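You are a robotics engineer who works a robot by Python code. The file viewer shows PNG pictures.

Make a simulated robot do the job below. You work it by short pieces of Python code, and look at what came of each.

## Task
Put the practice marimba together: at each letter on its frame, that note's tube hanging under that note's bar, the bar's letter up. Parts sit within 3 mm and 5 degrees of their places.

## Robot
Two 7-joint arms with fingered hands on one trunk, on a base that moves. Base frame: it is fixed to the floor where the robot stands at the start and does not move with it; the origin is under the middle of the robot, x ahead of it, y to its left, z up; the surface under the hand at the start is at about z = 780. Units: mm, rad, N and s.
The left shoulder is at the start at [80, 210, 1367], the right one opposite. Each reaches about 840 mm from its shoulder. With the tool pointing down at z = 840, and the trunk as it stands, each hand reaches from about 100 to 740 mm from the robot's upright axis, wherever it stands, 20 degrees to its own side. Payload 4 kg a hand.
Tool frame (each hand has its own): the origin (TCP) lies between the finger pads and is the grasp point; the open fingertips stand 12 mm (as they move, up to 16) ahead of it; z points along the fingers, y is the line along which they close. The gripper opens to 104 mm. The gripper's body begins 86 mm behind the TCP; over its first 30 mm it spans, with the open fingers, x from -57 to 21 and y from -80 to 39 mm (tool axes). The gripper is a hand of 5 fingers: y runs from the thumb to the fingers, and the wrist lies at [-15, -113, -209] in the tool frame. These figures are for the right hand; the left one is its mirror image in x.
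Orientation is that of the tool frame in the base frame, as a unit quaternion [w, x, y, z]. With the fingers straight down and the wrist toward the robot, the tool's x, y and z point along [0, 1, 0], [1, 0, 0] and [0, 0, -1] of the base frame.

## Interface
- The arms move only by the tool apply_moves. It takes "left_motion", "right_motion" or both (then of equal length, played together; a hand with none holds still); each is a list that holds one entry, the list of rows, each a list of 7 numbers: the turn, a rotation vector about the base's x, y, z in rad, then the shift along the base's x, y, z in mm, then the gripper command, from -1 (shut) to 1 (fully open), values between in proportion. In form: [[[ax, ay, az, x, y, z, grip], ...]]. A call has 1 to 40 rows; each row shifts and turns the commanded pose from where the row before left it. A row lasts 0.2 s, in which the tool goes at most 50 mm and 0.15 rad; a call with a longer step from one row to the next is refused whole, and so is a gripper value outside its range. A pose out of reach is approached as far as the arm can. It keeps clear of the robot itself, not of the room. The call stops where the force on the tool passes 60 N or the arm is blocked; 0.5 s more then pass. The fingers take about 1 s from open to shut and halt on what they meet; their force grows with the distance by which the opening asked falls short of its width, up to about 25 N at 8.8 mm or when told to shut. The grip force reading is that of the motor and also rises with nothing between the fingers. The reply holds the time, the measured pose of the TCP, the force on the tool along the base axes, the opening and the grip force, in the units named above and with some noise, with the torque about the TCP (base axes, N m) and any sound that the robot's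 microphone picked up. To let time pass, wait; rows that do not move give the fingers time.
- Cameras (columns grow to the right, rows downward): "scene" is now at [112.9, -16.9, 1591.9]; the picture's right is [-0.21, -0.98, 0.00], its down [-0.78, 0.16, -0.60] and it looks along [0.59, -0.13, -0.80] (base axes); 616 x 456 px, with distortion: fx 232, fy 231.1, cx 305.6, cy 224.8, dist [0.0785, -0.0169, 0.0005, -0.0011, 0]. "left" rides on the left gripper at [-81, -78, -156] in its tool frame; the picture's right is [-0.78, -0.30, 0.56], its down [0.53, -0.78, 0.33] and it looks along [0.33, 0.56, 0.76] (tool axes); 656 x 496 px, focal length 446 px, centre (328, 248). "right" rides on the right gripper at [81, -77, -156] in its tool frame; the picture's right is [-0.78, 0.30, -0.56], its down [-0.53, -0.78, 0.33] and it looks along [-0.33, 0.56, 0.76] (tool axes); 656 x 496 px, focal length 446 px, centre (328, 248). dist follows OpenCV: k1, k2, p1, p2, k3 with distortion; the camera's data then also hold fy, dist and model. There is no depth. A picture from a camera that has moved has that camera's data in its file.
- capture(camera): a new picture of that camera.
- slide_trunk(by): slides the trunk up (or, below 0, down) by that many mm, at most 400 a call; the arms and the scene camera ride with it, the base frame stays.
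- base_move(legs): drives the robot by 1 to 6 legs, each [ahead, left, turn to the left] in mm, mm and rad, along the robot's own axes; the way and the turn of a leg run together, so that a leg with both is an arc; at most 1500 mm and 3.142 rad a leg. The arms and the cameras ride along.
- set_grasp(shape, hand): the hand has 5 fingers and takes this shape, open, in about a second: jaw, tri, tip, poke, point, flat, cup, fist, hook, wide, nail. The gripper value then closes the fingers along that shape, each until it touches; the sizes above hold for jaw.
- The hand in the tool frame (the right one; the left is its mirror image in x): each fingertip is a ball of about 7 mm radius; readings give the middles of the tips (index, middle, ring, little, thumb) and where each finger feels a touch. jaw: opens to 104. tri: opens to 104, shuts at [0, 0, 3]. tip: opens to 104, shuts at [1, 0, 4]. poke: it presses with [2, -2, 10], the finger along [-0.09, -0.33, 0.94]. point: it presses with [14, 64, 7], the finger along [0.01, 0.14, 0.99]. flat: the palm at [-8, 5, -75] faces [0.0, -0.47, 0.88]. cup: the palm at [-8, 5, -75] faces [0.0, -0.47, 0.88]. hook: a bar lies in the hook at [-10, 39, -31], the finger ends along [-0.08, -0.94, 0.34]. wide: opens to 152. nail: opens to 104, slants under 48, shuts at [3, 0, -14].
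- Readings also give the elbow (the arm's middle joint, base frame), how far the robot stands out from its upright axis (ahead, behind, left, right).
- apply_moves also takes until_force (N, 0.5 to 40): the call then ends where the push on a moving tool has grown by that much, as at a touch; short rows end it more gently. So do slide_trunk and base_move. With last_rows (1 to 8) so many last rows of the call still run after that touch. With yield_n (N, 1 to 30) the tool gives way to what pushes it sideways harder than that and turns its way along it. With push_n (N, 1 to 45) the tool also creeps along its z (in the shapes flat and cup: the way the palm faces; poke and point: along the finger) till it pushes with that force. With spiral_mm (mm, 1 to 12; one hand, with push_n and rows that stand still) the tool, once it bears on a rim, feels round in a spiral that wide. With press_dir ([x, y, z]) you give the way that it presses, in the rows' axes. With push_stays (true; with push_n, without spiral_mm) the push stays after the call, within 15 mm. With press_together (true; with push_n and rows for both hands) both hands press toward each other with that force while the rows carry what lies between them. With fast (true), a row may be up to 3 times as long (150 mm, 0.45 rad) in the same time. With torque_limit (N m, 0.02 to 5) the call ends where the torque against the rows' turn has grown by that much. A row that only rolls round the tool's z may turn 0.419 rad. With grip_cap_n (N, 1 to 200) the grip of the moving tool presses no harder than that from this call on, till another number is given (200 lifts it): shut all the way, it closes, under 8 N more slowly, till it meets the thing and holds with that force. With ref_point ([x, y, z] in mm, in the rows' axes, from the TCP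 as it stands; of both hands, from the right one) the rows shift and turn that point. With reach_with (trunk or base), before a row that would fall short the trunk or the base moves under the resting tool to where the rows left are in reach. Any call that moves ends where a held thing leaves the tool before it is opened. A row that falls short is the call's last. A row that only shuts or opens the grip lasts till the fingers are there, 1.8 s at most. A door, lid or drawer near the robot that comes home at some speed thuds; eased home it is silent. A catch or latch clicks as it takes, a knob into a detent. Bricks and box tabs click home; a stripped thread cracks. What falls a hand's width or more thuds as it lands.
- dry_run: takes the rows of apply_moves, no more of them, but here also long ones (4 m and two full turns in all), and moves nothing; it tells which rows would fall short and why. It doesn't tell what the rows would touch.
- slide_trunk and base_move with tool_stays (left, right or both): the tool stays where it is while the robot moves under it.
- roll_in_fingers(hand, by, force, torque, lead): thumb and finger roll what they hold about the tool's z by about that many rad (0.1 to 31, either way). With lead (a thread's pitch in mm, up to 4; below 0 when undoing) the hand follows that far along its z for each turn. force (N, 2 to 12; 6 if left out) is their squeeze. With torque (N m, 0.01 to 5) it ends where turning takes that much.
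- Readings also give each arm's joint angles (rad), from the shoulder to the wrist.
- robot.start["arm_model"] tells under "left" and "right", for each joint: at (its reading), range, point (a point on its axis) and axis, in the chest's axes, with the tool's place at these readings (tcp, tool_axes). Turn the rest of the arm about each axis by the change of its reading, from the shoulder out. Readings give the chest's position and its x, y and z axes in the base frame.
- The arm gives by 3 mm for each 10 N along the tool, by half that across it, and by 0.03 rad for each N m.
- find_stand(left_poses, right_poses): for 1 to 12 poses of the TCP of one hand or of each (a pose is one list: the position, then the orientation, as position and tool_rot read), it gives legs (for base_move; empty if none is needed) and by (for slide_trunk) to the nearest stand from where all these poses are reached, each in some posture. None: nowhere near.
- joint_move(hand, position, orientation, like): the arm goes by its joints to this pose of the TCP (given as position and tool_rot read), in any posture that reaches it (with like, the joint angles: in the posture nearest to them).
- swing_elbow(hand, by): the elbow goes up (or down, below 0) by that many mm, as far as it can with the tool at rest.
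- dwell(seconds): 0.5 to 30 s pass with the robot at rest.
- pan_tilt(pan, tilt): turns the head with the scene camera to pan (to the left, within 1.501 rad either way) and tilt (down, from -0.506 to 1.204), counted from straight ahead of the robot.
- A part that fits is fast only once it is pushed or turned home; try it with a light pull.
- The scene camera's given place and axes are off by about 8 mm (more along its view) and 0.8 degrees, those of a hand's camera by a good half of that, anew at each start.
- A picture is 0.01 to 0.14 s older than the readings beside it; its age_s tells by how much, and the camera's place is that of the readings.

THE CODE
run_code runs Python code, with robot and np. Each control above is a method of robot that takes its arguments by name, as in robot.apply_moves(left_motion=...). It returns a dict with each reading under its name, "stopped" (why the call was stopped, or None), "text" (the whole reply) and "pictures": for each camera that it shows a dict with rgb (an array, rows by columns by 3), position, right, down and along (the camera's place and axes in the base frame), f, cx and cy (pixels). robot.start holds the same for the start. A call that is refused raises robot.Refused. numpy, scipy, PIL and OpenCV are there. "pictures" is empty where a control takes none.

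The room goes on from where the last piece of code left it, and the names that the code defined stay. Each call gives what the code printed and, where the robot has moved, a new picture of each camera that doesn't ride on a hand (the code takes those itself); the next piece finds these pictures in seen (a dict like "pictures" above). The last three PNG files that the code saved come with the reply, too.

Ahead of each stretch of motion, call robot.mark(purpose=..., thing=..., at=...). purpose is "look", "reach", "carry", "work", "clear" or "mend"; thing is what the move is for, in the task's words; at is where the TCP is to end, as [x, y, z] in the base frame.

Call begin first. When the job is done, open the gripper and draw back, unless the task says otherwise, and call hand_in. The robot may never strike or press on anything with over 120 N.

Request:
begin()

```text
The code runs in /workdir/runs/start0.
time_s: 0.0
left_position: [481.3, 214.6, 1178.6]
left_tool_rot: [-0.001, 0.707, 0.707, -0.001]
left_force: [-0.9, 0.4, 0.3]
left_torque: [0.03, 0.02, 0.01]
left_finger_gap: 103.5
left_grasp_force: 0.0
left_shape: jaw
left_fingertips: [[-6.2, 58.4, 2.7], [10.8, 59.5, 5.0], [28.2, 59.9, -0.2], [43.0, 56.6, -18.8], [0.1, -59.0, 2.1]]
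left_joint angles: [0.183, 0.644, -0.138, 2.014, 0.12, -2.002, 0.042]
left_elbow: [241.6, 244.4, 1112.3]
right_position: [502.6, -218.9, 1128.5]
right_tool_rot: [0.001, 0.707, 0.707, -0.001]
right_force: [0.2, -1.1, 0.2]
right_torque: [0.01, -0.01, 0.01]
right_finger_gap: 103.4
right_grasp_force: 0.1
right_shape: jaw
right_fingertips: [[6.5, 57.3, 3.2], [-10.8, 58.6, 4.6], [-27.7, 59.0, 0.3], [-42.3, 57.5, -18.5], [0.5, -59.2, 1.5]]
right_joint angles: [0.501, 0.576, -0.525, 1.93, 0.253, -1.766, 0.18]
right_elbow: [204.7, -288.5, 1104.0]
trunk travel left (down, up): [-742.0, 98.0]
robot x, y, heading: [2.5, -2.2, 0.0]
stands out: [579.0, 270.0, 291.0, 349.0]
chest position: [4.0, -0.7, 1366.5]
chest axes: [[1.0, 0.0, -0.0025], [0.0, 1.0, 0.0001], [0.0025, -0.0001, 1.0]]
head pan, tilt: [-0.208, 0.92]
at 0 s; pictures: scene
```

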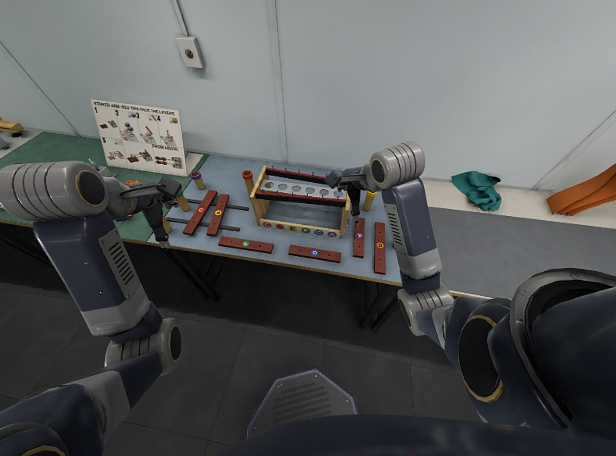

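```python
from PIL import Image
import cv2, json
print({k:(v if k not in('pictures','text','arm_model') else '...') for k,v in robot.start.items()})
print(robot.start['arm_model'])
def cap(c):
    r=robot.capture(camera=c)
    return r['pictures'][c]
def show(p,name,box=None,s=3):
    im=Image.fromarray(np.asarray(p['rgb']).astype(np.uint8))
    if box: im=im.crop(box)
    im=im.resize((int(im.width*s),int(im.height*s)),Image.BICUBIC); im.save(name)
ps=cap('scene'); pl=cap('left'); pr=cap('right')
print({k:v for k,v in ps.items() if k!='rgb'})
print({k:v for k,v in pl.items() if k!='rgb'})
show(ps,'a.png',(80,80,430,290),4); show(pl,'b.png',None,2); show(pr,'c.png',None,2)
```

```text
{'stopped': None, 'text': '...', 'time_s': 0.0, 'left_position': [481.3, 214.6, 1178.6], 'left_tool_rot': [-0.001, 0.707, 0.707, -0.001], 'left_force': [-0.9, 0.4, 0.3], 'left_torque': [0.03, 0.02, 0.01], 'left_finger_gap': 103.5, 'left_grasp_force': 0.0, 'left_shape': 'jaw', 'left_fingertips': [[-6.2, 58.4, 2.7], [10.8, 59.5, 5.0], [28.2, 59.9, -0.2], [43.0, 56.6, -18.8], [0.1, -59.0, 2.1]], 'left_joint angles': [0.183, 0.644, -0.138, 2.014, 0.12, -2.002, 0.042], 'left_elbow': [241.6, 244.4, 1112.3], 'right_position': [502.6, -218.9, 1128.5], 'right_tool_rot': [0.001, 0.707, 0.707, -0.001], 'right_force': [0.2, -1.1, 0.2], 'right_torque': [0.01, -0.01, 0.01], 'right_finger_gap': 103.4, 'right_grasp_force': 0.1, 'right_shape': 'jaw', 'right_fingertips': [[6.5, 57.3, 3.2], [-10.8, 58.6, 4.6], [-27.7, 59.0, 0.3], [-42.3, 57.5, -18.5], [0.5, -59.2, 1.5]], 'right_joint angles': [0.501, 0.576, -0.525, 1.93, 0.253, -1.766, 0.18], 'right_elbow': [204.7, -288.5, 1104.0], 'trunk travel left (down, up)': [-742.0, 98.0], 'robot x, y, heading': [2.5, -2.2, 0.0], 'stands out': [579.0, 270.0, 291.0, 349.0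], 'chest position': [4.0, -0.7, 1366.5], 'chest axes': [[1.0, 0.0, -0.0025], [0.0, 1.0, 0.0001], [0.0025, -0.0001, 1.0]], 'head pan, tilt': [-0.208, 0.92], 'pictures': '...', 'arm_model': '...'}
{'left': {'at': [0.18326, 0.6435, -0.13718, 2.01463, 0.12078, -2.00119, 0.04189], 'range': [[-1.8675, 1.8675], [-1.15192, 2.16421], [-2.56563, 2.56563], [0.03491, 2.56563], [-2.86234, 2.86234], [-2.00713, 2.00713], [-3.00197, 3.00197]], 'point': [[76.4, 210.2, 70.3], [76.6, 210.2, 0.3], [129.9, 220.0, -71.6], [238.1, 242.7, -251.2], [265.7, 237.0, -157.3], [361.8, 229.3, 22.5], [404.1, 229.3, -33.2]], 'axis': [[-0.0025, 0.0001, 1.0], [0.1823, -0.9833, 0.0006], [-0.592, -0.1093, 0.7985], [0.0732, -0.994, -0.0818], [-0.4707, 0.0378, -0.8815], [-0.0333, -0.9991, -0.0251], [-0.6048, 0.0001, 0.7963]], 'slides': [False, False, False, False, False, False, False], 'tcp': [476.0, 214.3, -186.3], 'tool_axes': [[0.0, 1.0, -0.0001], [1.0, 0.0, 0.0038], [0.0038, -0.0001, -1.0]]}, 'right': {'at': [0.50161, 0.57648, -0.52465, 1.93033, 0.25342, -1.7668, 0.18029], 'range': [[-1.8675, 1.8675], [-1.15192, 2.16421], [-2.56563, 2.56563], [0.03491, 2.56563], [-2.86234, 2.86234], [-2.00713, 2.00713], [-3.00197, 3.00197]], 'point': [[76.4, -209.8, 70.3], [76.6, -209.8, 0.3], [119.8, -233.4, -75.0], [203.1, -290.3, -260.3], [250.4, -269.1, -177.1], [383.2, -233.0, -26.6], [425.5, -233.1, -82.3]], 'axis': [[0.0025, -0.0001, -1.0], [-0.4809, -0.8768, -0.0011], [0.4799, -0.2622, -0.8372], [-0.0486, -0.9608, 0.273], [0.6511, 0.1768, 0.7381], [0.1429, -0.9837, 0.1095], [0.6044, -0.0009, -0.7967]], 'slides': [False, False, False, False, False, False, False], 'tcp': [497.4, -218.2, -235.4], 'tool_axes': [[0.0, 1.0, -0.0011], [1.0, 0.0, 0.0032], [0.0032, -0.0011, -1.0]]}}
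{'position': array([ 112.9,  -16.9, 1591.9]), 'right': array([-2.070e-01, -9.784e-01,  4.000e-04]), 'down': array([-0.7801,  0.1648, -0.6035]), 'along': array([ 0.5904, -0.1252, -0.7974]), 'f': 232.0, 'cx': 305.6, 'cy': 224.8, 'fy': 231.1, 'dist': array([ 0.0785, -0.0169,  0.0005, -0.0011,  0.    ]), 'model': 'radial', 'age_s': 0.032}
{'position': array([ 403. ,  132.9, 1333.8]), 'right': array([-0.2961, -0.7754, -0.5578]), 'down': array([-0.7763,  0.5355, -0.3324]), 'along': array([ 0.5564,  0.3346, -0.7606]), 'f': 445.9, 'cx': 328.0, 'cy': 248.0, 'age_s': 0.024}
at 0 s; pictures: a.png, b.png, c.png
```

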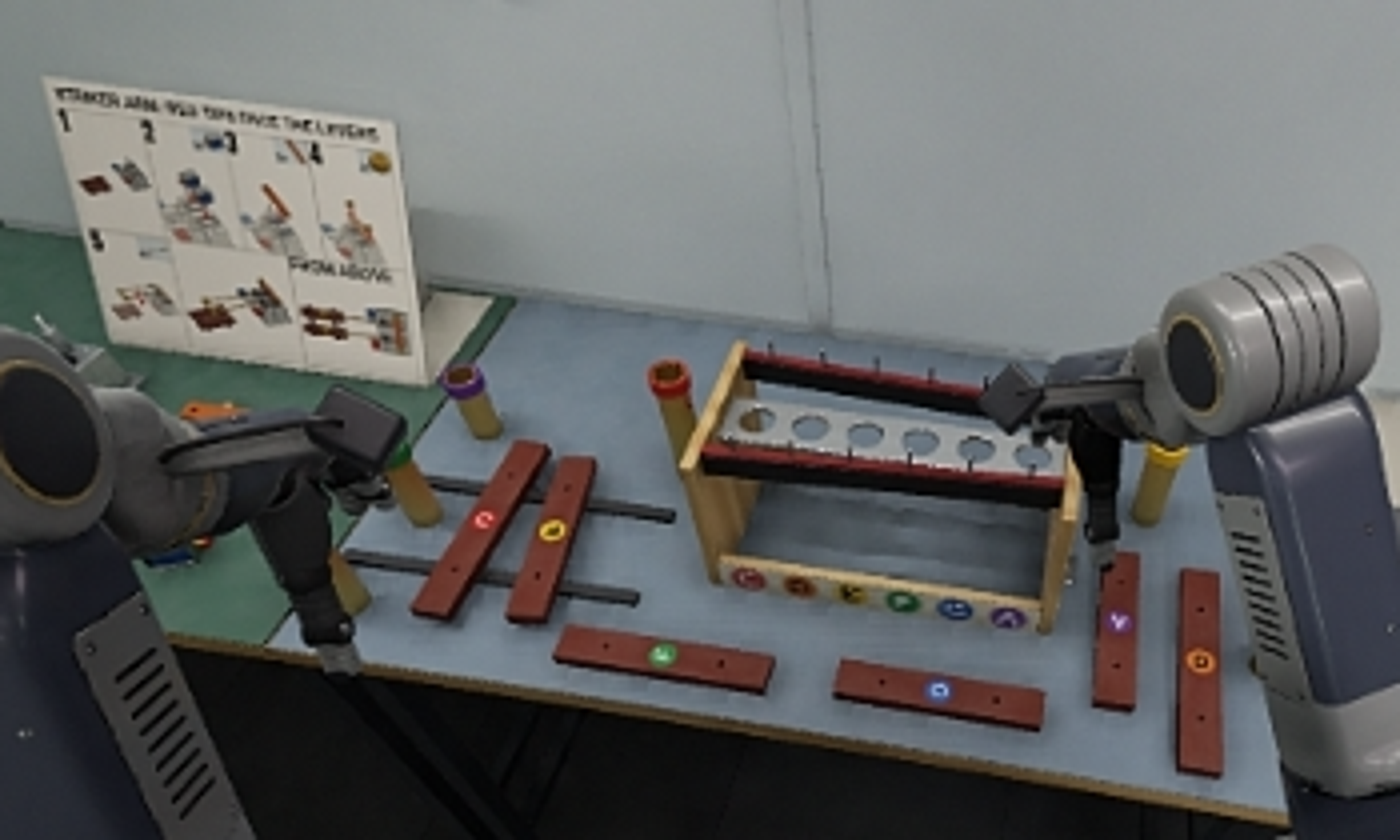

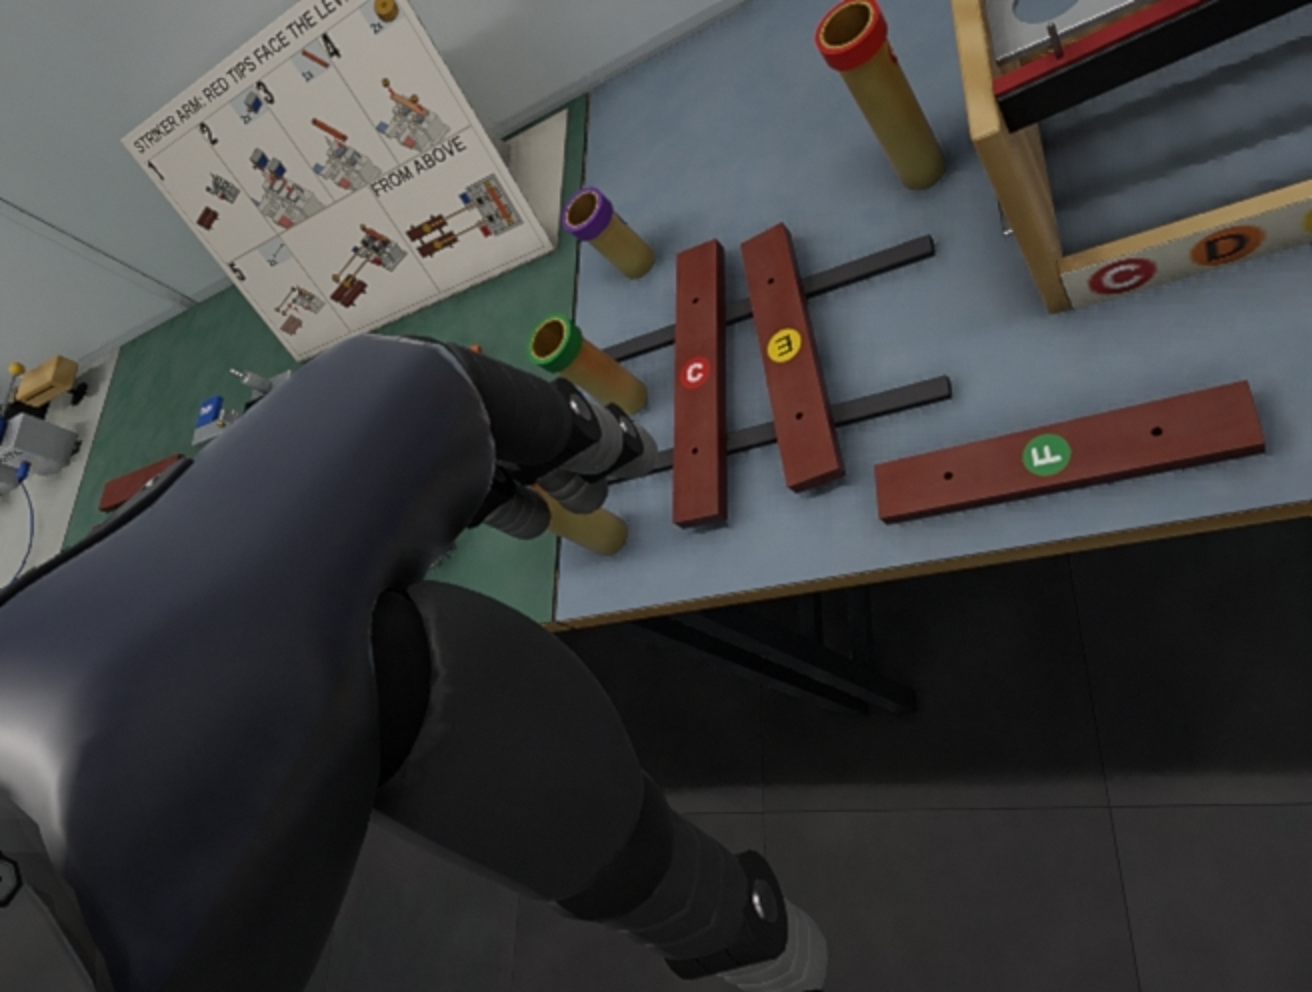

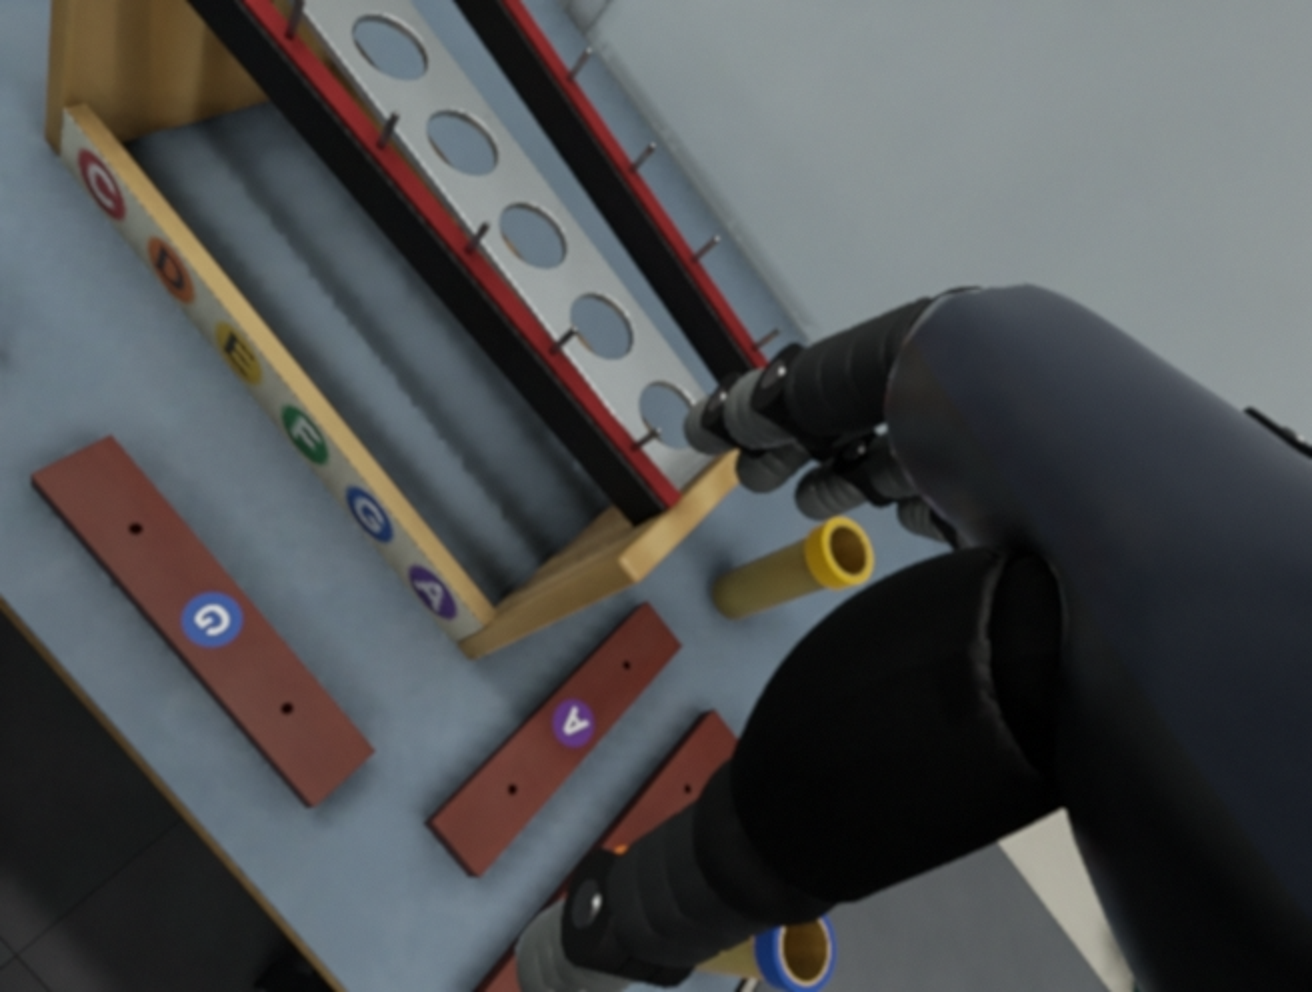

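```python
from scipy.spatial.transform import Rotation as Ro
np.set_printoptions(precision=1,suppress=True,linewidth=160)
def ray(p,u,v):
    fx=p['f']; fy=p.get('fy',fx)
    if 'dist' in p and p['dist'] is not None:
        K=np.array([[fx,0,p['cx']],[0,fy,p['cy']],[0,0,1.]])
        x,y=cv2.undistortPoints(np.array([[[u,v]]],float),K,np.array(p['dist'],float))[0,0]
    else: x,y=(u-p['cx'])/fx,(v-p['cy'])/fy
    d=x*np.array(p['right'])+y*np.array(p['down'])+np.array(p['along'])
    return np.array(p['position'],float),d/np.linalg.norm(d)
def onz(p,u,v,z):
    o,d=ray(p,u,v); return o+d*(z-o[2])/d[2]
def proj(p,X):
    X=np.atleast_2d(X)-np.array(p['position'])
    x=X@np.array(p['right']);y=X@np.array(p['down']);z=X@np.array(p['along'])
    x=x/z;y=y/z
    if 'dist' in p and p['dist'] is not None:
        k1,k2,p1,p2,k3=p['dist'];r2=x*x+y*y;k=1+k1*r2+k2*r2*r2+k3*r2**3
        x,y=x*k+2*p1*x*y+p2*(r2+2*x*x),y*k+p1*(r2+2*y*y)+2*p2*x*y
    return np.c_[x*p['f']+p['cx'],y*p.get('fy',p['f'])+p['cy']]
def tri(obs):
    A=np.zeros((3,3));b=np.zeros(3);rs=[]
    for p,u,v in obs:
        o,d=ray(p,u,v);M=np.eye(3)-np.outer(d,d);A+=M;b+=M@o;rs.append((o,M))
    X=np.linalg.solve(A,b);return X,[round(float(np.linalg.norm(M@(X-o))),1) for o,M in rs]
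def avgcap(c,n=6):
    L=[cap(c) for i in range(n)]
    p=dict(L[-1]);p['rgb']=np.mean([np.asarray(l['rgb'],float) for l in L],0)
    for k in('position','right','down','along'): p[k]=np.mean([l[k] for l in L],0)
    return p
import time
t=time.time()
S0=avgcap('scene');L0=avgcap('left');R0=avgcap('right');print(time.time()-t)
from PIL import ImageDraw
def grid(p,name,box,s=6,step=10,pts=None,gain=1.0):
    im=Image.fromarray(np.clip(np.asarray(p['rgb'])*gain,0,255).astype(np.uint8)).crop(box)
    im=im.resize((int(im.width*s),int(im.height*s)),Image.BICUBIC);d=ImageDraw.Draw(im)
    for u in range((box[0]//step+1)*step,box[2],step):
        x=(u-box[0]+.5)*s;d.line([x,0,x,8],fill='yellow');d.text((x-8,9),str(u),fill='yellow')
    for v in range((box[1]//step+1)*step,box[3],step):
        y=(v-box[1]+.5)*s;d.line([0,y,8,y],fill='yellow');d.text((10,y-5),str(v),fill='yellow')
    if pts is not None:
        for u,v in pts:
            x=(u-box[0]+.5)*s;y=(v-box[1]+.5)*s;d.line([x-5,y,x+5,y],fill='cyan');d.line([x,y-5,x,y+5],fill='cyan')
    im.save(name)
grid(S0,'a.png',(140,150,280,270),9)
grid(S0,'b.png',(240,150,410,290),8)
for n,o in dict(
 Ccen=[(S0,200.5,209.5),(L0,347,186)],Ecen=[(S0,217.6,212.2),(L0,392,172)],Fcen=[(S0,245.2,243.2),(L0,523,226.5)],
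 Gcen=[(S0,314.2,252.2),(R0,105.5,309.5)],Acen=[(S0,359.2,235),(R0,286,361.5)],
 Ctube=[(S0,246.6,173.5),(L0,424.5,12)],Atube=[(S0,195,174),(L0,291.5,104)],
 lC=[(S0,266.7,224.2),(L0,560.5,137),(R0,51,92)],lD=[(S0,279.5,226.2),(L0,613.5,123),(R0,85,134.5)],lA=[(S0,331.7,234),(R0,216,295.5)],
 hD=[(S0,282,186.5),(R0,194.5,23)],hE=[(S0,296,188.2),(R0,230.5,71)],hG=[(S0,323.5,191.7),(R0,300.5,162.5)]).items():
    print(n,*tri(o))
```

```text
12.21971607208252
Ccen [864.9 292.3 812.7] [1.8, 1.8]
Ecen [830.7 219.3 816.8] [1.4, 1.4]
Fcen [652.3 115.3 806.4] [2.0, 2.0]
Gcen [ 561.3 -147.1  796.9] [0.4, 0.4]
Acen [ 604.2 -350.6  797.4] [2.5, 2.5]
Ctube [916.   66.9 934.7] [1.2, 1.2]
Atube [1054.3  309.2  857.4] [0.3, 0.3]
lC [730.6  21.5 807.8] [1.0, 3.8, 3.8]
lD [709.7 -29.6 806. ] [1.4, 4.9, 4.3]
lA [ 637.1 -241.3  788.5] [0.8, 0.8]
hD [790.8 -66.  957. ] [2.9, 2.9]
hE [ 767.  -117.3  959.8] [2.6, 2.6]
hG [ 785.3 -235.4  897.9] [2.1, 2.1]
at 0 s; pictures: a.png, b.png
```

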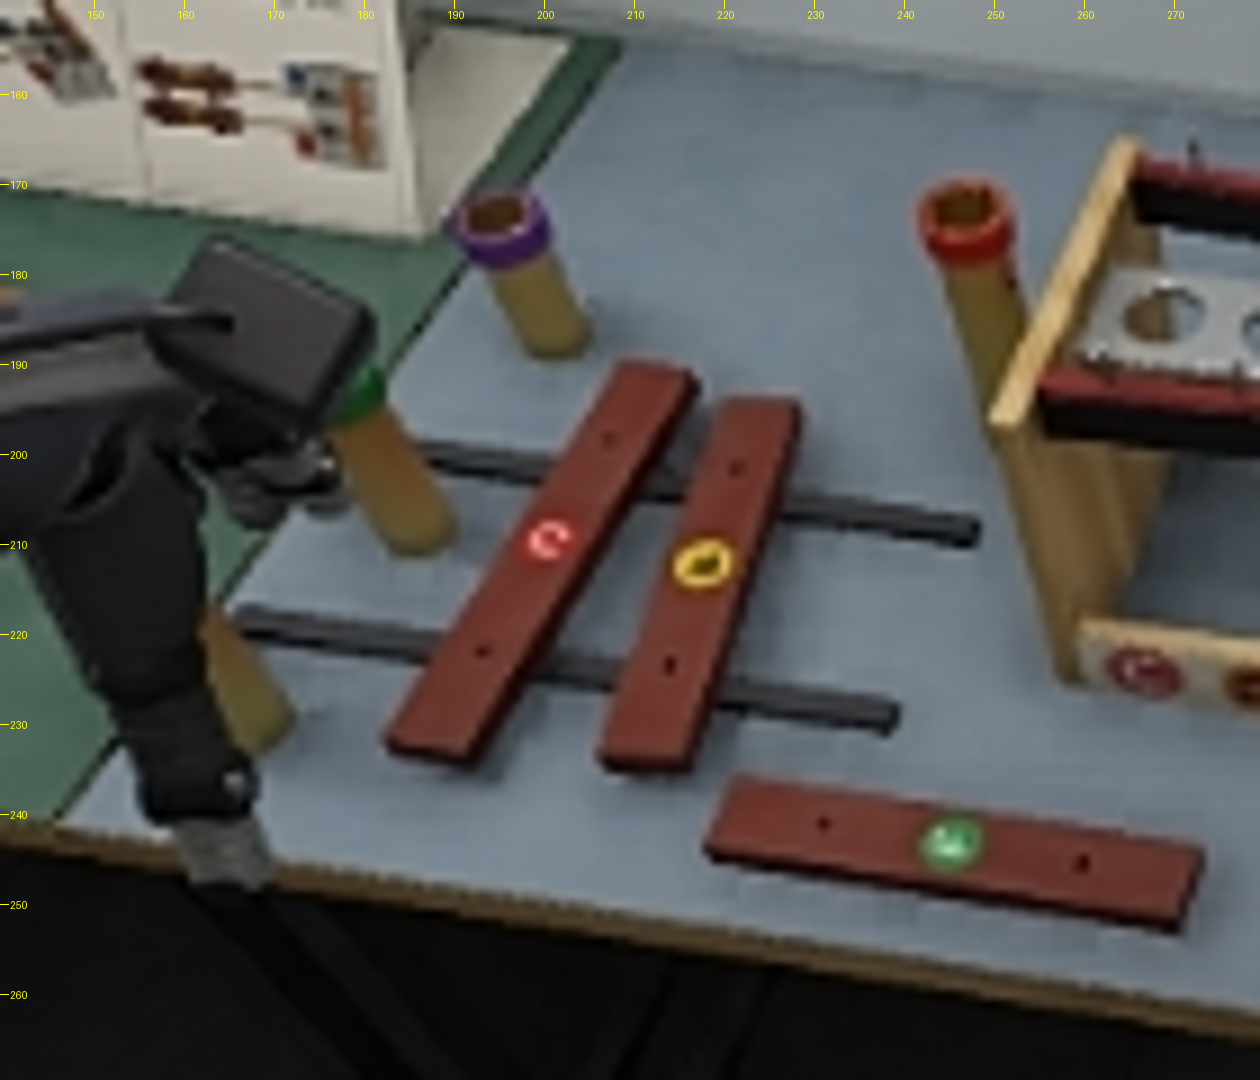

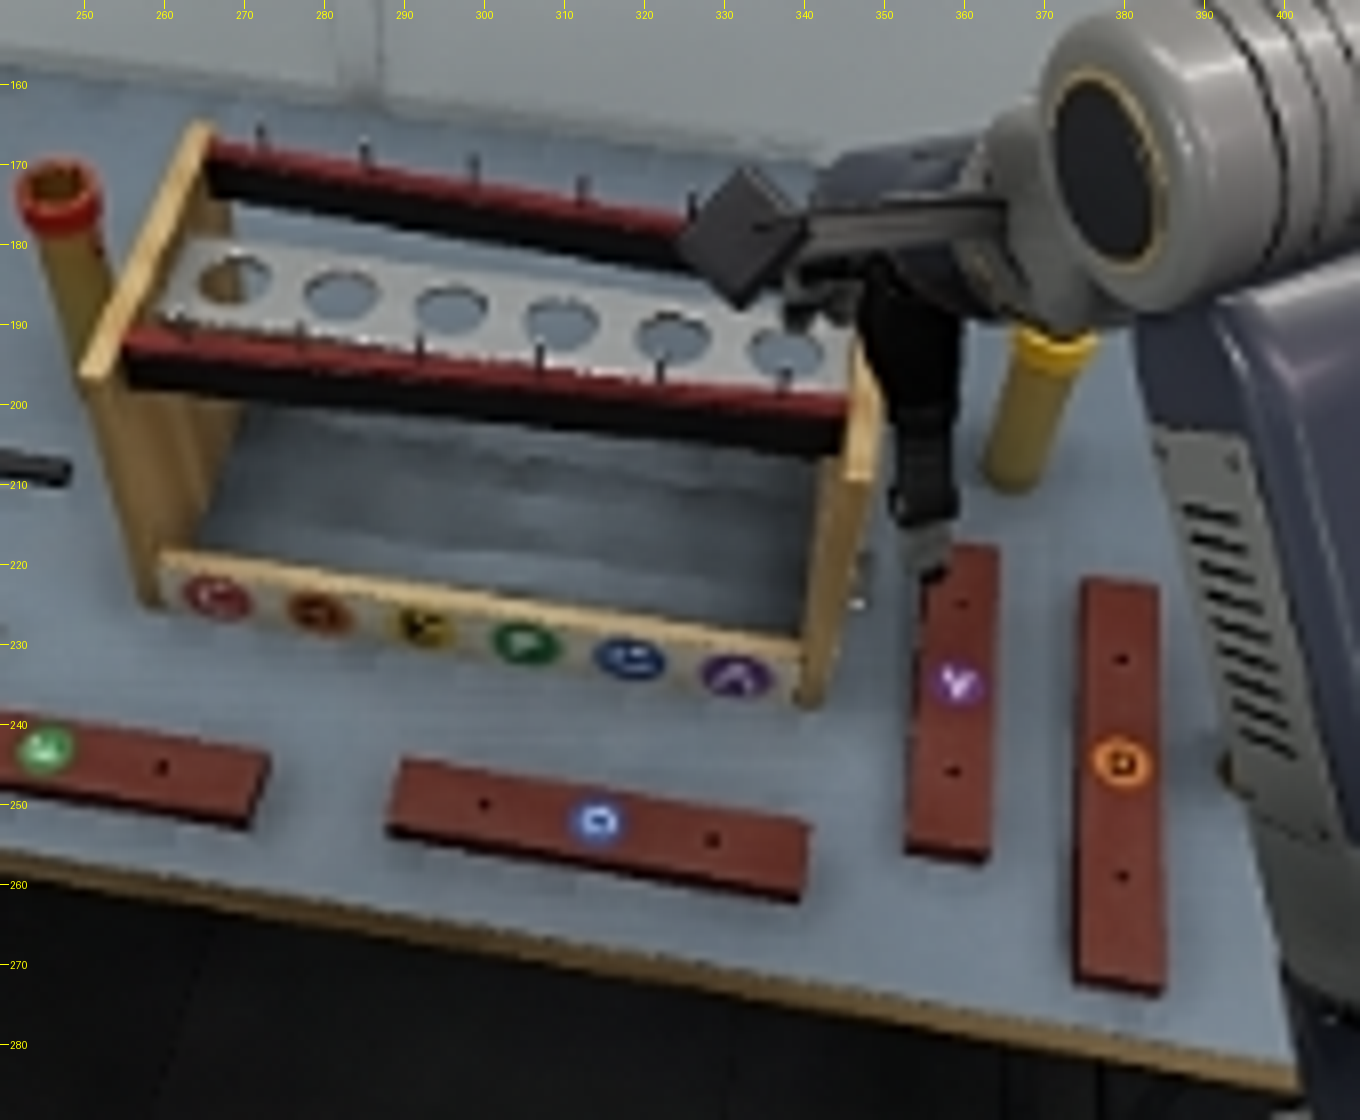

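```python
grid(L0,'a.png',(240,0,656,330),3.3,20,gain=1.3)
grid(R0,'b.png',(0,0,450,496),2.7,20,gain=1.3)
grid(S0,'c.png',(120,230,460,456),4,20,gain=2.5)
for n,(p,u,v) in dict(e1=(S0,146,241.5),e2=(S0,279,261.5),e3=(S0,401,282),l1=(L0,278,310),l2=(L0,655,251),r1=(R0,0,299),r2=(R0,171,495)).items():
    print(n,onz(p,u,v,780))
print(robot.capture(camera='left').keys())
print(robot.capture(camera='left')['text'])
```

```text
e1 [764.3 502.5 780. ]
e2 [559.   -5.4 780. ]
e3 [ 385.2 -430.8  780. ]
l1 [761.4 502.  780. ]
l2 [560.9  24.  780. ]
r1 [530.  -65.2 780. ]
r2 [ 435.5 -295.8  780. ]
dict_keys(['stopped', 'text', 'taken', 'pictures'])
taken
at 0 s; pictures: a.png, b.png, c.png
```

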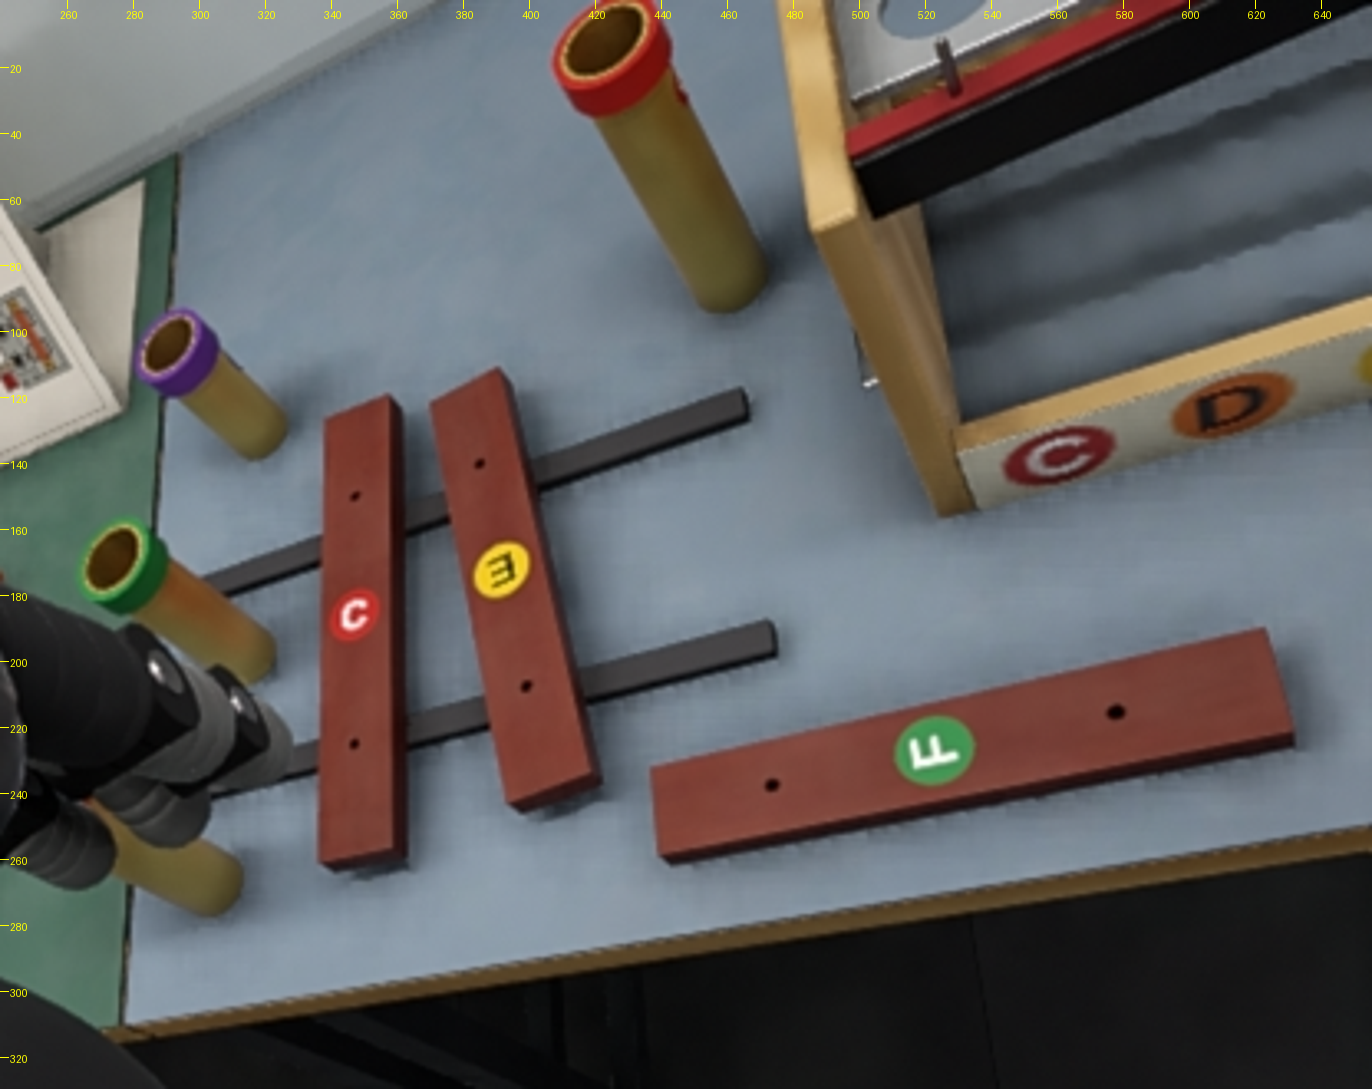

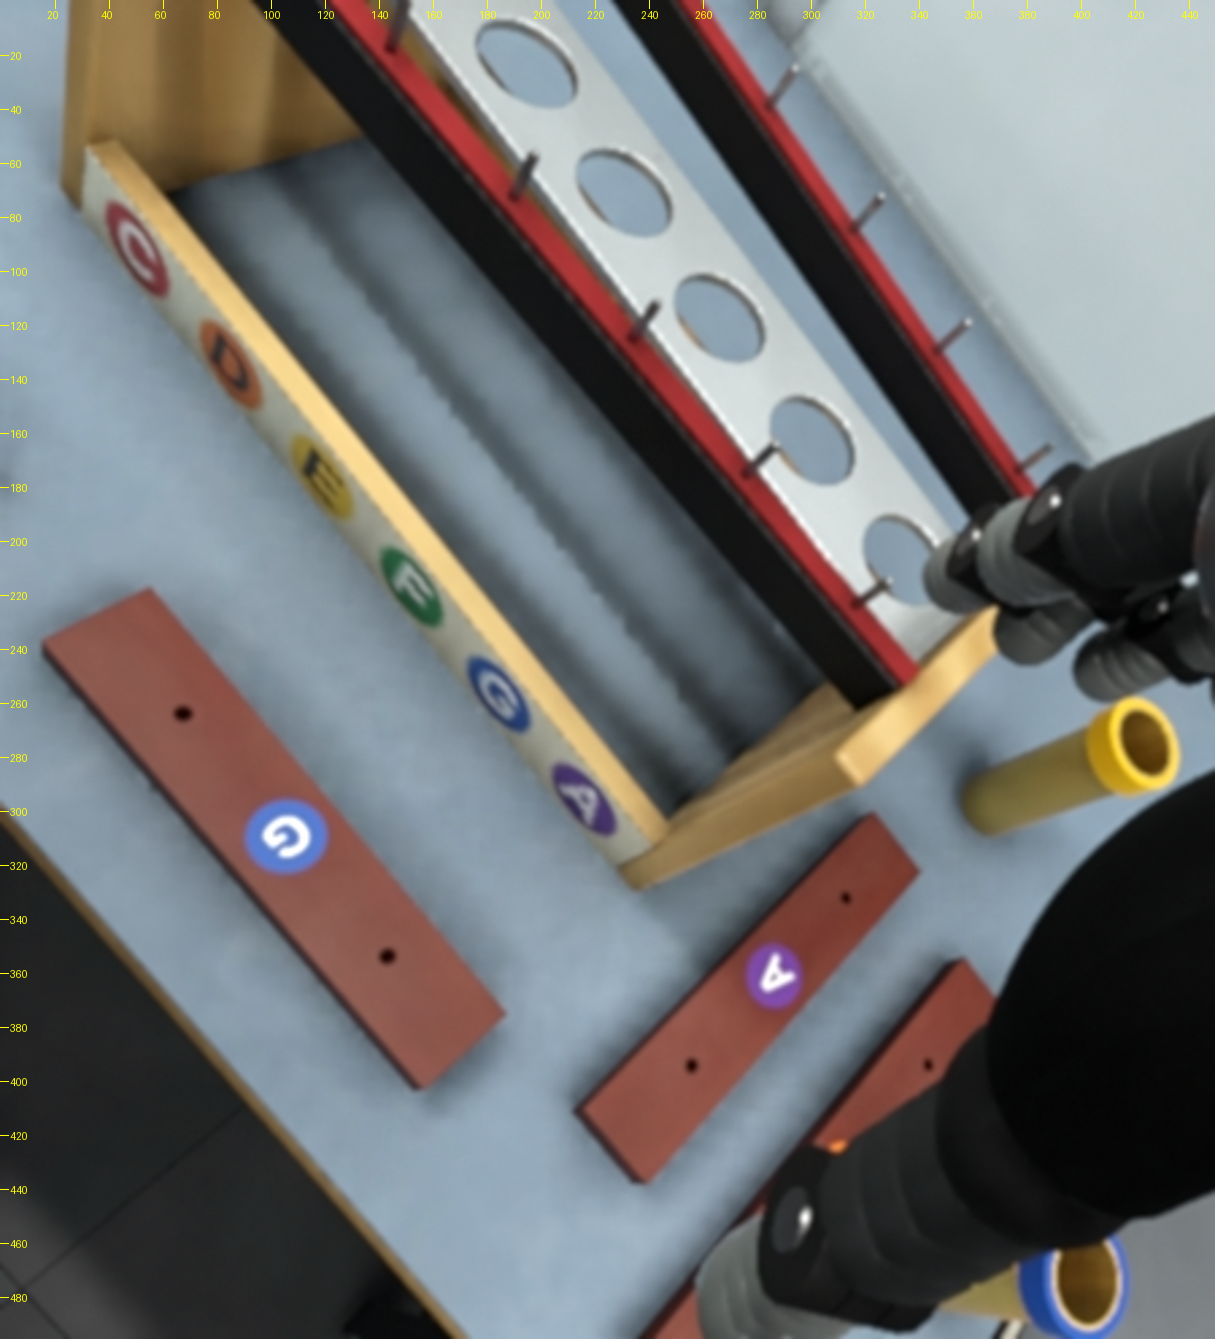

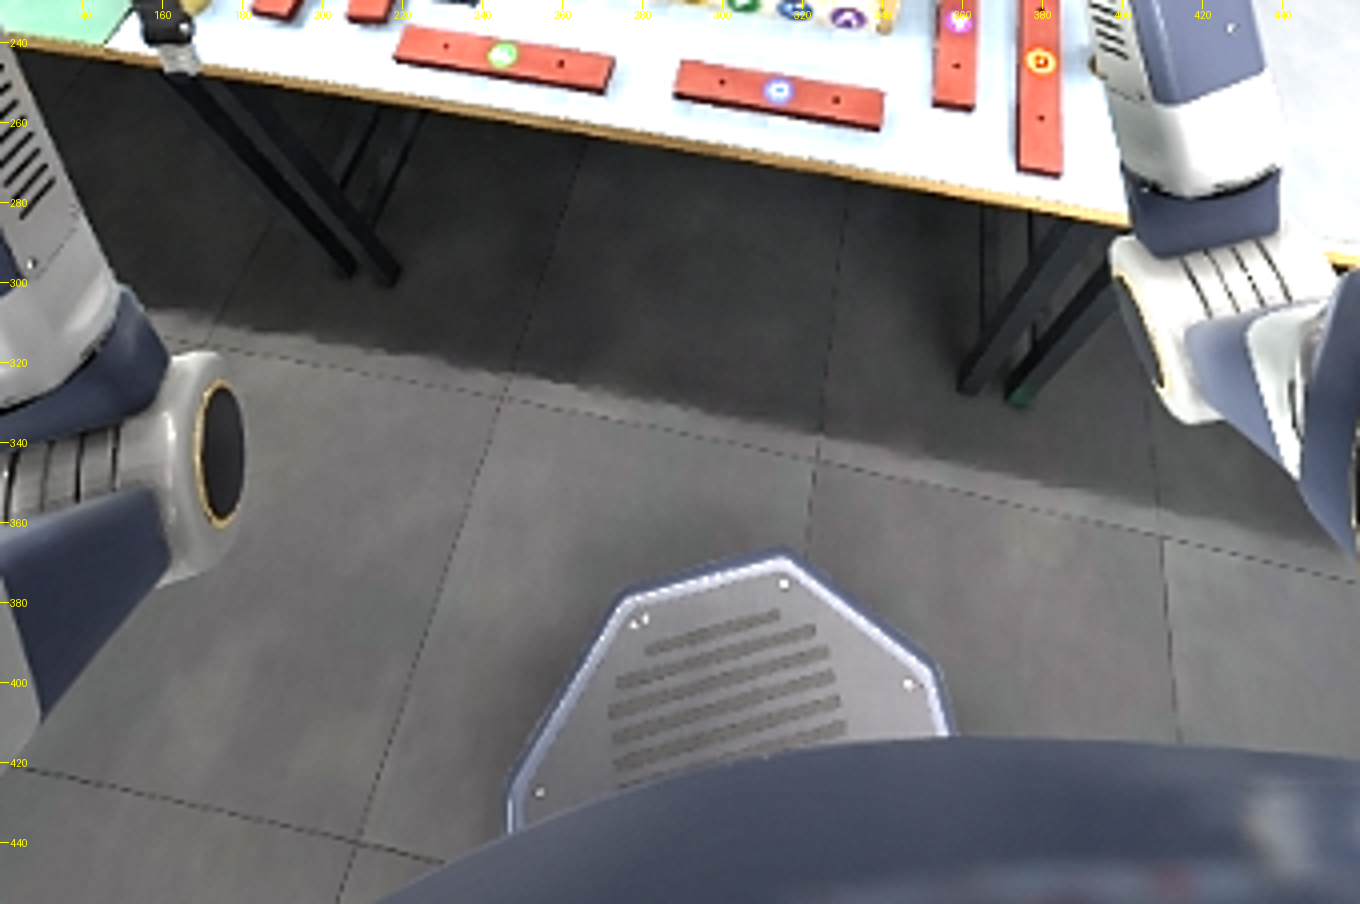

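```python
from scipy.optimize import least_squares
TH=-0.386
def Rz(t): return Ro.from_rotvec([0,0,t]).as_matrix()
RT=Rz(TH)
def T(X): return np.asarray(X)@RT      # base -> table coords
def B(X): return np.asarray(X)@RT.T
for n,(p,u,v,z) in dict(Ch1=(L0,347,149.5,800),Ch2=(L0,346.7,224.5,800),Eh1=(L0,384.7,139.7,800),Eh2=(L0,399,207.5,800),Fh1=(L0,473.5,237.3,790),Fh2=(L0,577.7,215.3,790),
  Gh1=(R0,67.3,263.8,790),Gh2=(R0,143,353.7,790),Ah1=(R0,313,332,790),Ah2=(R0,255.7,394,790),Dh1=(S0,379.8,232,790),Dh2=(S0,379.8,259,790),
  tC=(L0,459,83,780),tA=(L0,317,129,780),tF=(L0,312,197,780),tD=(L0,301,266,780),tE=(R0,367,297,780),tG=(S0,396,246,780),
  f1=(L0,524.5,156,780),f2=(R0,236,329,780)).items():
    print(n,T(onz(p,u,v,z)))
print('tE top',T(tri([(S0,371,190),(R0,423.3,275.5)])[0]))
for n,o in dict(pD=[(S0,277,193),(R0,144,18)],pE=[(S0,292,194.6),(R0,189.5,72.5)],pF=[(S0,307,196),(R0,234,125)],pG=[(S0,322,197.3),(R0,276.5,175)],pA=[(S0,337.4,198.6),(R0,317.5,223)],
   qE=[(S0,298.9,172),(R0,285,39)],qF=[(S0,312.3,174.7),(R0,316.5,85)],qG=[(S0,326,177.2),(R0,347,129.5)],
   hD=[(S0,282.2,186.2),(R0,194.5,23)],hE=[(S0,296,188.2),(R0,230.5,71)],hF=[(S0,309.7,190),(R0,266.5,117)],hG=[(S0,323.5,191.7),(R0,300.5,162.5)]).items():
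    X,e=tri(o);print(n,T(X),e)
AM=robot.start['arm_model']
def fk(h,q):
    m=AM[h];R=np.eye(3);t=np.zeros(3);pts=[]
    for i in range(7):
        a=np.array(m['axis'][i]);a=a/np.linalg.norm(a);p=np.array(m['point'][i])
        pts.append(R@p+t)
        Ri=Ro.from_rotvec(a*(q[i]-m['at'][i])).as_matrix()
        t=t+R@(p-Ri@p);R=R@Ri
    return R@np.array(m['tcp'])+t,R@np.array(m['tool_axes']).T,pts
def ik(h,P,Rw,q0=None):
    m=AM[h];lo,hi=np.array(m['range']).T;lo=lo+.03;hi=hi-.03
    q0=np.clip(m['at'] if q0 is None else q0,lo+1e-3,hi-1e-3)
    def f(q):
        p,R,_=fk(h,q);return np.r_[p-P,200*Ro.from_matrix(R@Rw.T).as_rotvec(),0.5*(q-q0)]
    s=least_squares(f,q0,bounds=(lo,hi));return s.x,np.linalg.norm(s.fun[:6])
RD=np.array([[0,1,0],[1,0,0],[0,0,-1.]]).T
```

```text
Ch1 [769.  604.5 800. ]
Ch2 [628.9 604.9 800. ]
Eh1 [760.8 533.9 800. ]
Eh2 [633.4 515.2 800. ]
Fh1 [566.1 416.7 790. ]
Fh2 [565.4 295.5 790. ]
Gh1 [577.7 134.3 790. ]
Gh2 [577.2  16.2 790. ]
Ah1 [ 753.9 -101.6  790. ]
Ah2 [ 641.7 -101.3  790. ]
Dh1 [ 726.2 -180.3  790. ]
Dh2 [ 595.3 -178.3  790. ]
tC [831.5 413.2 780. ]
tA [857.5 683.4 780. ]
tF [712.8 689.4 780. ]
tD [586.1 707.2 780. ]
tE [ 872.9 -129.3  780. ]
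tG [ 674.2 -245.7  780. ]
f1 [670.1 340.8 780. ]
f2 [677.9 -31.2 780. ]
tE top [ 813.  -109.   945.5]
pD [696.9 239.3 977.8] [1.1, 1.1]
pE [700.2 183.6 976.8] [1.5, 1.5]
pF [710.6 129.5 968.8] [1.6, 1.6]
pG [739.2  75.6 941.2] [0.9, 0.9]
pA [746.9  14.5 937.1] [1.4, 1.4]
qE [815.6 179.1 988.3] [1.7, 1.7]
qF [804.2 123.2 993.8] [2.8, 2.8]
qG [ 736.4   64.6 1047.4] [2.4, 2.4]
hD [755.4 235.1 959.9] [2.3, 2.3]
hE [754.7 180.1 959.8] [2.6, 2.6]
hF [764.  127.8 950.9] [3.0, 3.0]
hG [816.1  77.5 897.9] [2.1, 2.1]
at 0 s; pictures: none, as the robot has not moved
```

```python
Lp=[(831,413,925,0),(831,413,1150,0),(857,683,855,0),(713,689,890,0),(586,707,910,0),(760,295,1150,0),(760,295,950,0),(760,15,950,0),(760,15,1090,0),(760,127,1120,0),
    (699,605,795,-90),(697,525,795,-98),(566,356,788,0),(760,295,985,-90),(760,183,985,-90),(760,127,985,-90),(760,127,1050,-90)]
Rp=[(873,-129,895,0),(674,-246,870,0),(760,183,950,0),(760,183,1130,0),(577,75,788,0),(698,-101,788,90),(660,-180,788,90),(760,239,985,90),(760,239,1050,90),(760,71,985,90),(760,15,985,90)]
def test(a,b,dz,verb=False):
    out=[]
    for h,PP in(('left',Lp),('right',Rp)):
        for (x,y,z,yaw) in PP:
            P=np.array([x-a,y-b,z-1366.5-dz]);Rw=Rz(np.radians(yaw))@RD
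            q,e=ik(h,P,Rw)
            lo,hi=np.array(AM[h]['range']).T
            if verb: print(h,(x,y,z,yaw),round(e,1),np.round(q,2).tolist(),'elbow',fk(h,q)[2][3]+[a,b,1366.5+dz])
            if e>1: out.append((h[0],x,y,z,yaw,round(e)))
    return out
for a,b,dz in[(250,220,0),(250,220,-60),(280,220,-60),(280,220,-120),(250,220,-120),(280,190,-60)]:
    print(a,b,dz,test(a,b,dz))
test(270,210,-70,True)
```

```text
250 220 0 [('l', 699, 605, 795, -90, 4)]
250 220 -60 []
280 220 -60 []
280 220 -120 []
250 220 -120 []
280 190 -60 []
left (831, 413, 925, 0) 0.0 [0.16, 0.4, -0.18, 1.53, 0.05, -1.28, 0.03] elbow [ 442.9  438.7 1012.6]
left (831, 413, 1150, 0) 0.0 [0.12, 0.91, -0.14, 1.66, 0.12, -1.91, 0.07] elbow [ 570.2  450.6 1098.2]
left (857, 683, 855, 0) 0.0 [0.59, 0.72, 0.04, 0.8, 0.4, -1.02, -0.76] elbow [ 499.8  522.2 1059. ]
left (713, 689, 890, 0) 0.0 [0.71, 0.38, 0.18, 1.42, 0.43, -1.39, -0.88] elbow [ 420.7  478.9 1011.4]
left (586, 707, 910, 0) 0.0 [0.87, 0.25, 0.36, 1.67, 0.52, -1.66, -1.12] elbow [ 388.7  458.3 1001.6]
left (760, 295, 1150, 0) 0.0 [0.32, 1.09, -0.86, 1.86, 0.53, -1.98, 0.84] elbow [ 589.6  516.2 1148. ]
left (760, 295, 950, 0) 0.0 [-0.06, 0.29, -0.35, 1.77, -0.15, -1.45, 0.4] elbow [ 415.1  422.9 1004.1]
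left (760, 15, 950, 0) 0.0 [-0.71, 0.84, -0.43, 0.98, -0.24, -1.44, 1.05] elbow [ 512.4  288.2 1083.6]
left (760, 15, 1090, 0) 0.0 [-0.72, 1.06, -0.39, 1.09, -0.19, -1.74, 0.91] elbow [ 542.3  259.2 1135. ]
left (760, 127, 1120, 0) 0.0 [-0.5, 0.93, -0.37, 1.51, -0.16, -1.93, 0.7] elbow [ 552.2  316.6 1103.4]
left (699, 605, 795, -90) 0.0 [0.71, 0.69, -0.07, 0.65, 0.55, -1.75, -2.25] elbow [ 480.2  535.9 1053.6]
left (697, 525, 795, -98) 0.0 [0.58, 0.54, -0.12, 0.88, 0.59, -1.8, -2.17] elbow [ 461.5  497.7 1030. ]
left (566, 356, 788, 0) 0.0 [0.07, -0.6, -0.22, 1.88, -0.27, -0.66, 0.23] elbow [ 161.3  410.6 1060.2]
left (760, 295, 985, -90) 0.0 [0.08, 0.66, -0.16, 1.36, 0.79, -1.86, -1.22] elbow [ 514.   436.3 1047.6]
left (760, 183, 985, -90) 0.0 [-0.15, 0.71, -0.21, 1.28, 0.75, -1.69, -1.04] elbow [ 526.9  396.8 1057.3]
left (760, 127, 985, -90) 0.0 [-0.27, 0.77, -0.22, 1.18, 0.72, -1.59, -0.97] elbow [ 535.8  371.9 1068.2]
left (760, 127, 1050, -90) 0.0 [-0.28, 0.88, -0.19, 1.23, 0.74, -1.73, -0.88] elbow [ 557.9  362.4 1090.8]
right (873, -129, 895, 0) 0.0 [0.61, 0.6, -0.46, 1.17, 0.38, -1.09, -0.2] elbow [ 469.7  -96.5 1040.1]
right (674, -246, 870, 0) 0.0 [1.04, 0.23, -0.18, 1.55, 0.52, -1.34, -0.86] elbow [ 368.7  -43.5 1000.2]
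right (760, 183, 950, 0) 0.0 [0.08, 0.44, -0.77, 1.68, -0.1, -1.5, 0.7] elbow [ 461.3  -23.5 1019.9]
right (760, 183, 1130, 0) 0.0 [0.1, 1.02, -0.82, 1.78, 0.34, -1.98, 0.86] elbow [ 592.5  -39.5 1128.4]
right (577, 75, 788, 0) 0.0 [0.26, -0.59, -0.34, 1.86, -0.27, -0.66, 0.12] elbow [ 169.6   41.3 1057.3]
right (698, -101, 788, 90) 0.0 [0.78, 0.52, -0.46, 0.92, 0.82, -1.67, -2.0] elbow [ 436.7 -100.4 1028.2]
right (660, -180, 788, 90) 0.0 [0.95, 0.58, -0.45, 0.83, 0.77, -1.75, -2.18] elbow [ 428.1 -126.8 1036.8]
right (760, 239, 985, 90) 0.0 [0.04, 0.77, -0.54, 1.28, 0.94, -1.58, -0.94] elbow [ 542.1  -17.5 1069.1]
right (760, 239, 1050, 90) 0.0 [0.01, 0.88, -0.5, 1.33, 0.98, -1.7, -0.84] elbow [ 566.6  -12.4 1092.2]
right (760, 71, 985, 90) 0.0 [0.4, 0.7, -0.48, 1.35, 1.0, -1.83, -1.23] elbow [ 510.   -78.7 1057.1]
right (760, 15, 985, 90) 0.0 [0.5, 0.72, -0.44, 1.31, 1.0, -1.9, -1.35] elbow [ 505.8  -95.9 1060.6]
at 0 s; pictures: none, as the robot has not moved
```

```python
import pickle
VIEWS={'S0':S0,'L0':L0,'R0':R0}
CAMOF={'S0':'scene','L0':'left','R0':'right'}
ST=robot.start
def rep(r,h=None):
    global ST
    if 'left_position' in r: ST=r
    s=f"t={r.get('time_s')} stopped={r['stopped']}"
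    for k in ([h] if h else ['left','right']):
        if k+'_position' in r:
            s+=f"\n {k} T={T(r[k+'_position'])} F={r[k+'_force']} tq={r[k+'_torque']} gap={r[k+'_finger_gap']} gf={r[k+'_grasp_force']}"
    print(s)
tgt=B([265,205,0]);d=tgt-np.array([2.5,-2.2,0]);v=Rz(-TH/2)@d/np.sinc(TH/2/np.pi)
robot.mark(purpose='reach',thing='marimba parts on the table',at=B([745,420,1178]).tolist())
r=robot.base_move(legs=[[float(v[0]),float(v[1]),TH]]);rep(r);print(r['text'])
def take(name,c,n=5):
    p=avgcap(c,n);p['cam']=c;VIEWS[name]=p;CAMOF[name]=c;return p
S1=take('S1','scene');L1=take('L1','left');R1=take('R1','right')
grid(S1,'a.png',(0,60,616,400),2.4,20,gain=1.2);grid(L1,'b.png',(0,0,656,496),2,20,gain=1.2);grid(R1,'c.png',(0,0,656,496),2,20,gain=1.2)
```

```text
t=2.9 stopped=None
 left T=[ 737.6  412.1 1179. ] F=[0.0, 0.8, 0.9] tq=[0.01, 0.0, 0.02] gap=103.8 gf=0.1
 right T=[ 754.5  -21.5 1130.1] F=[-0.2, 0.0, 0.4] tq=[-0.03, 0.0, -0.01] gap=103.4 gf=0.0
time_s: 2.9
left_position: [838.5, 104.1, 1179.0]
left_tool_rot: [-0.002, 0.833, 0.554, 0.0]
left_force: [0.0, 0.8, 0.9]
left_torque: [0.01, 0.0, 0.02]
left_finger_gap: 103.8
left_grasp_force: 0.1
left_shape: jaw
left_fingertips: [[-6.2, 58.4, 2.7], [10.8, 59.5, 5.0], [28.2, 59.9, -0.2], [43.0, 56.6, -18.8], [0.1, -59.0, 2.1]]
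left_joint angles: [0.183, 0.644, -0.138, 2.014, 0.12, -2.002, 0.042]
left_elbow: [627.0, 224.0, 1115.4]
right_position: [690.9, -304.0, 1130.1]
right_tool_rot: [-0.001, 0.832, 0.554, -0.002]
right_force: [-0.2, 0.0, 0.4]
right_torque: [-0.03, 0.0, -0.01]
right_finger_gap: 103.4
right_grasp_force: 0.0
right_shape: jaw
right_fingertips: [[6.5, 57.3, 3.2], [-10.8, 58.6, 4.6], [-27.7, 59.0, 0.3], [-42.3, 57.5, -18.5], [0.5, -59.2, 1.5]]
right_joint angles: [0.501, 0.579, -0.524, 1.93, 0.255, -1.77, 0.182]
right_elbow: [390.1, -255.4, 1107.1]
trunk travel left (down, up): [-742.0, 98.0]
robot x, y, heading: [310.6, 93.6, -0.399]
stands out: [580.0, 270.0, 292.0, 349.0]
chest position: [315.1, 90.5, 1367.2]
chest axes: [[0.9223, -0.3865, -0.003], [0.3865, 0.9223, -0.0001], [0.0028, -0.0011, 1.0]]
head pan, tilt: [-0.208, 0.92]
at 3 s; pictures: scene, a.png, b.png, c.png
```

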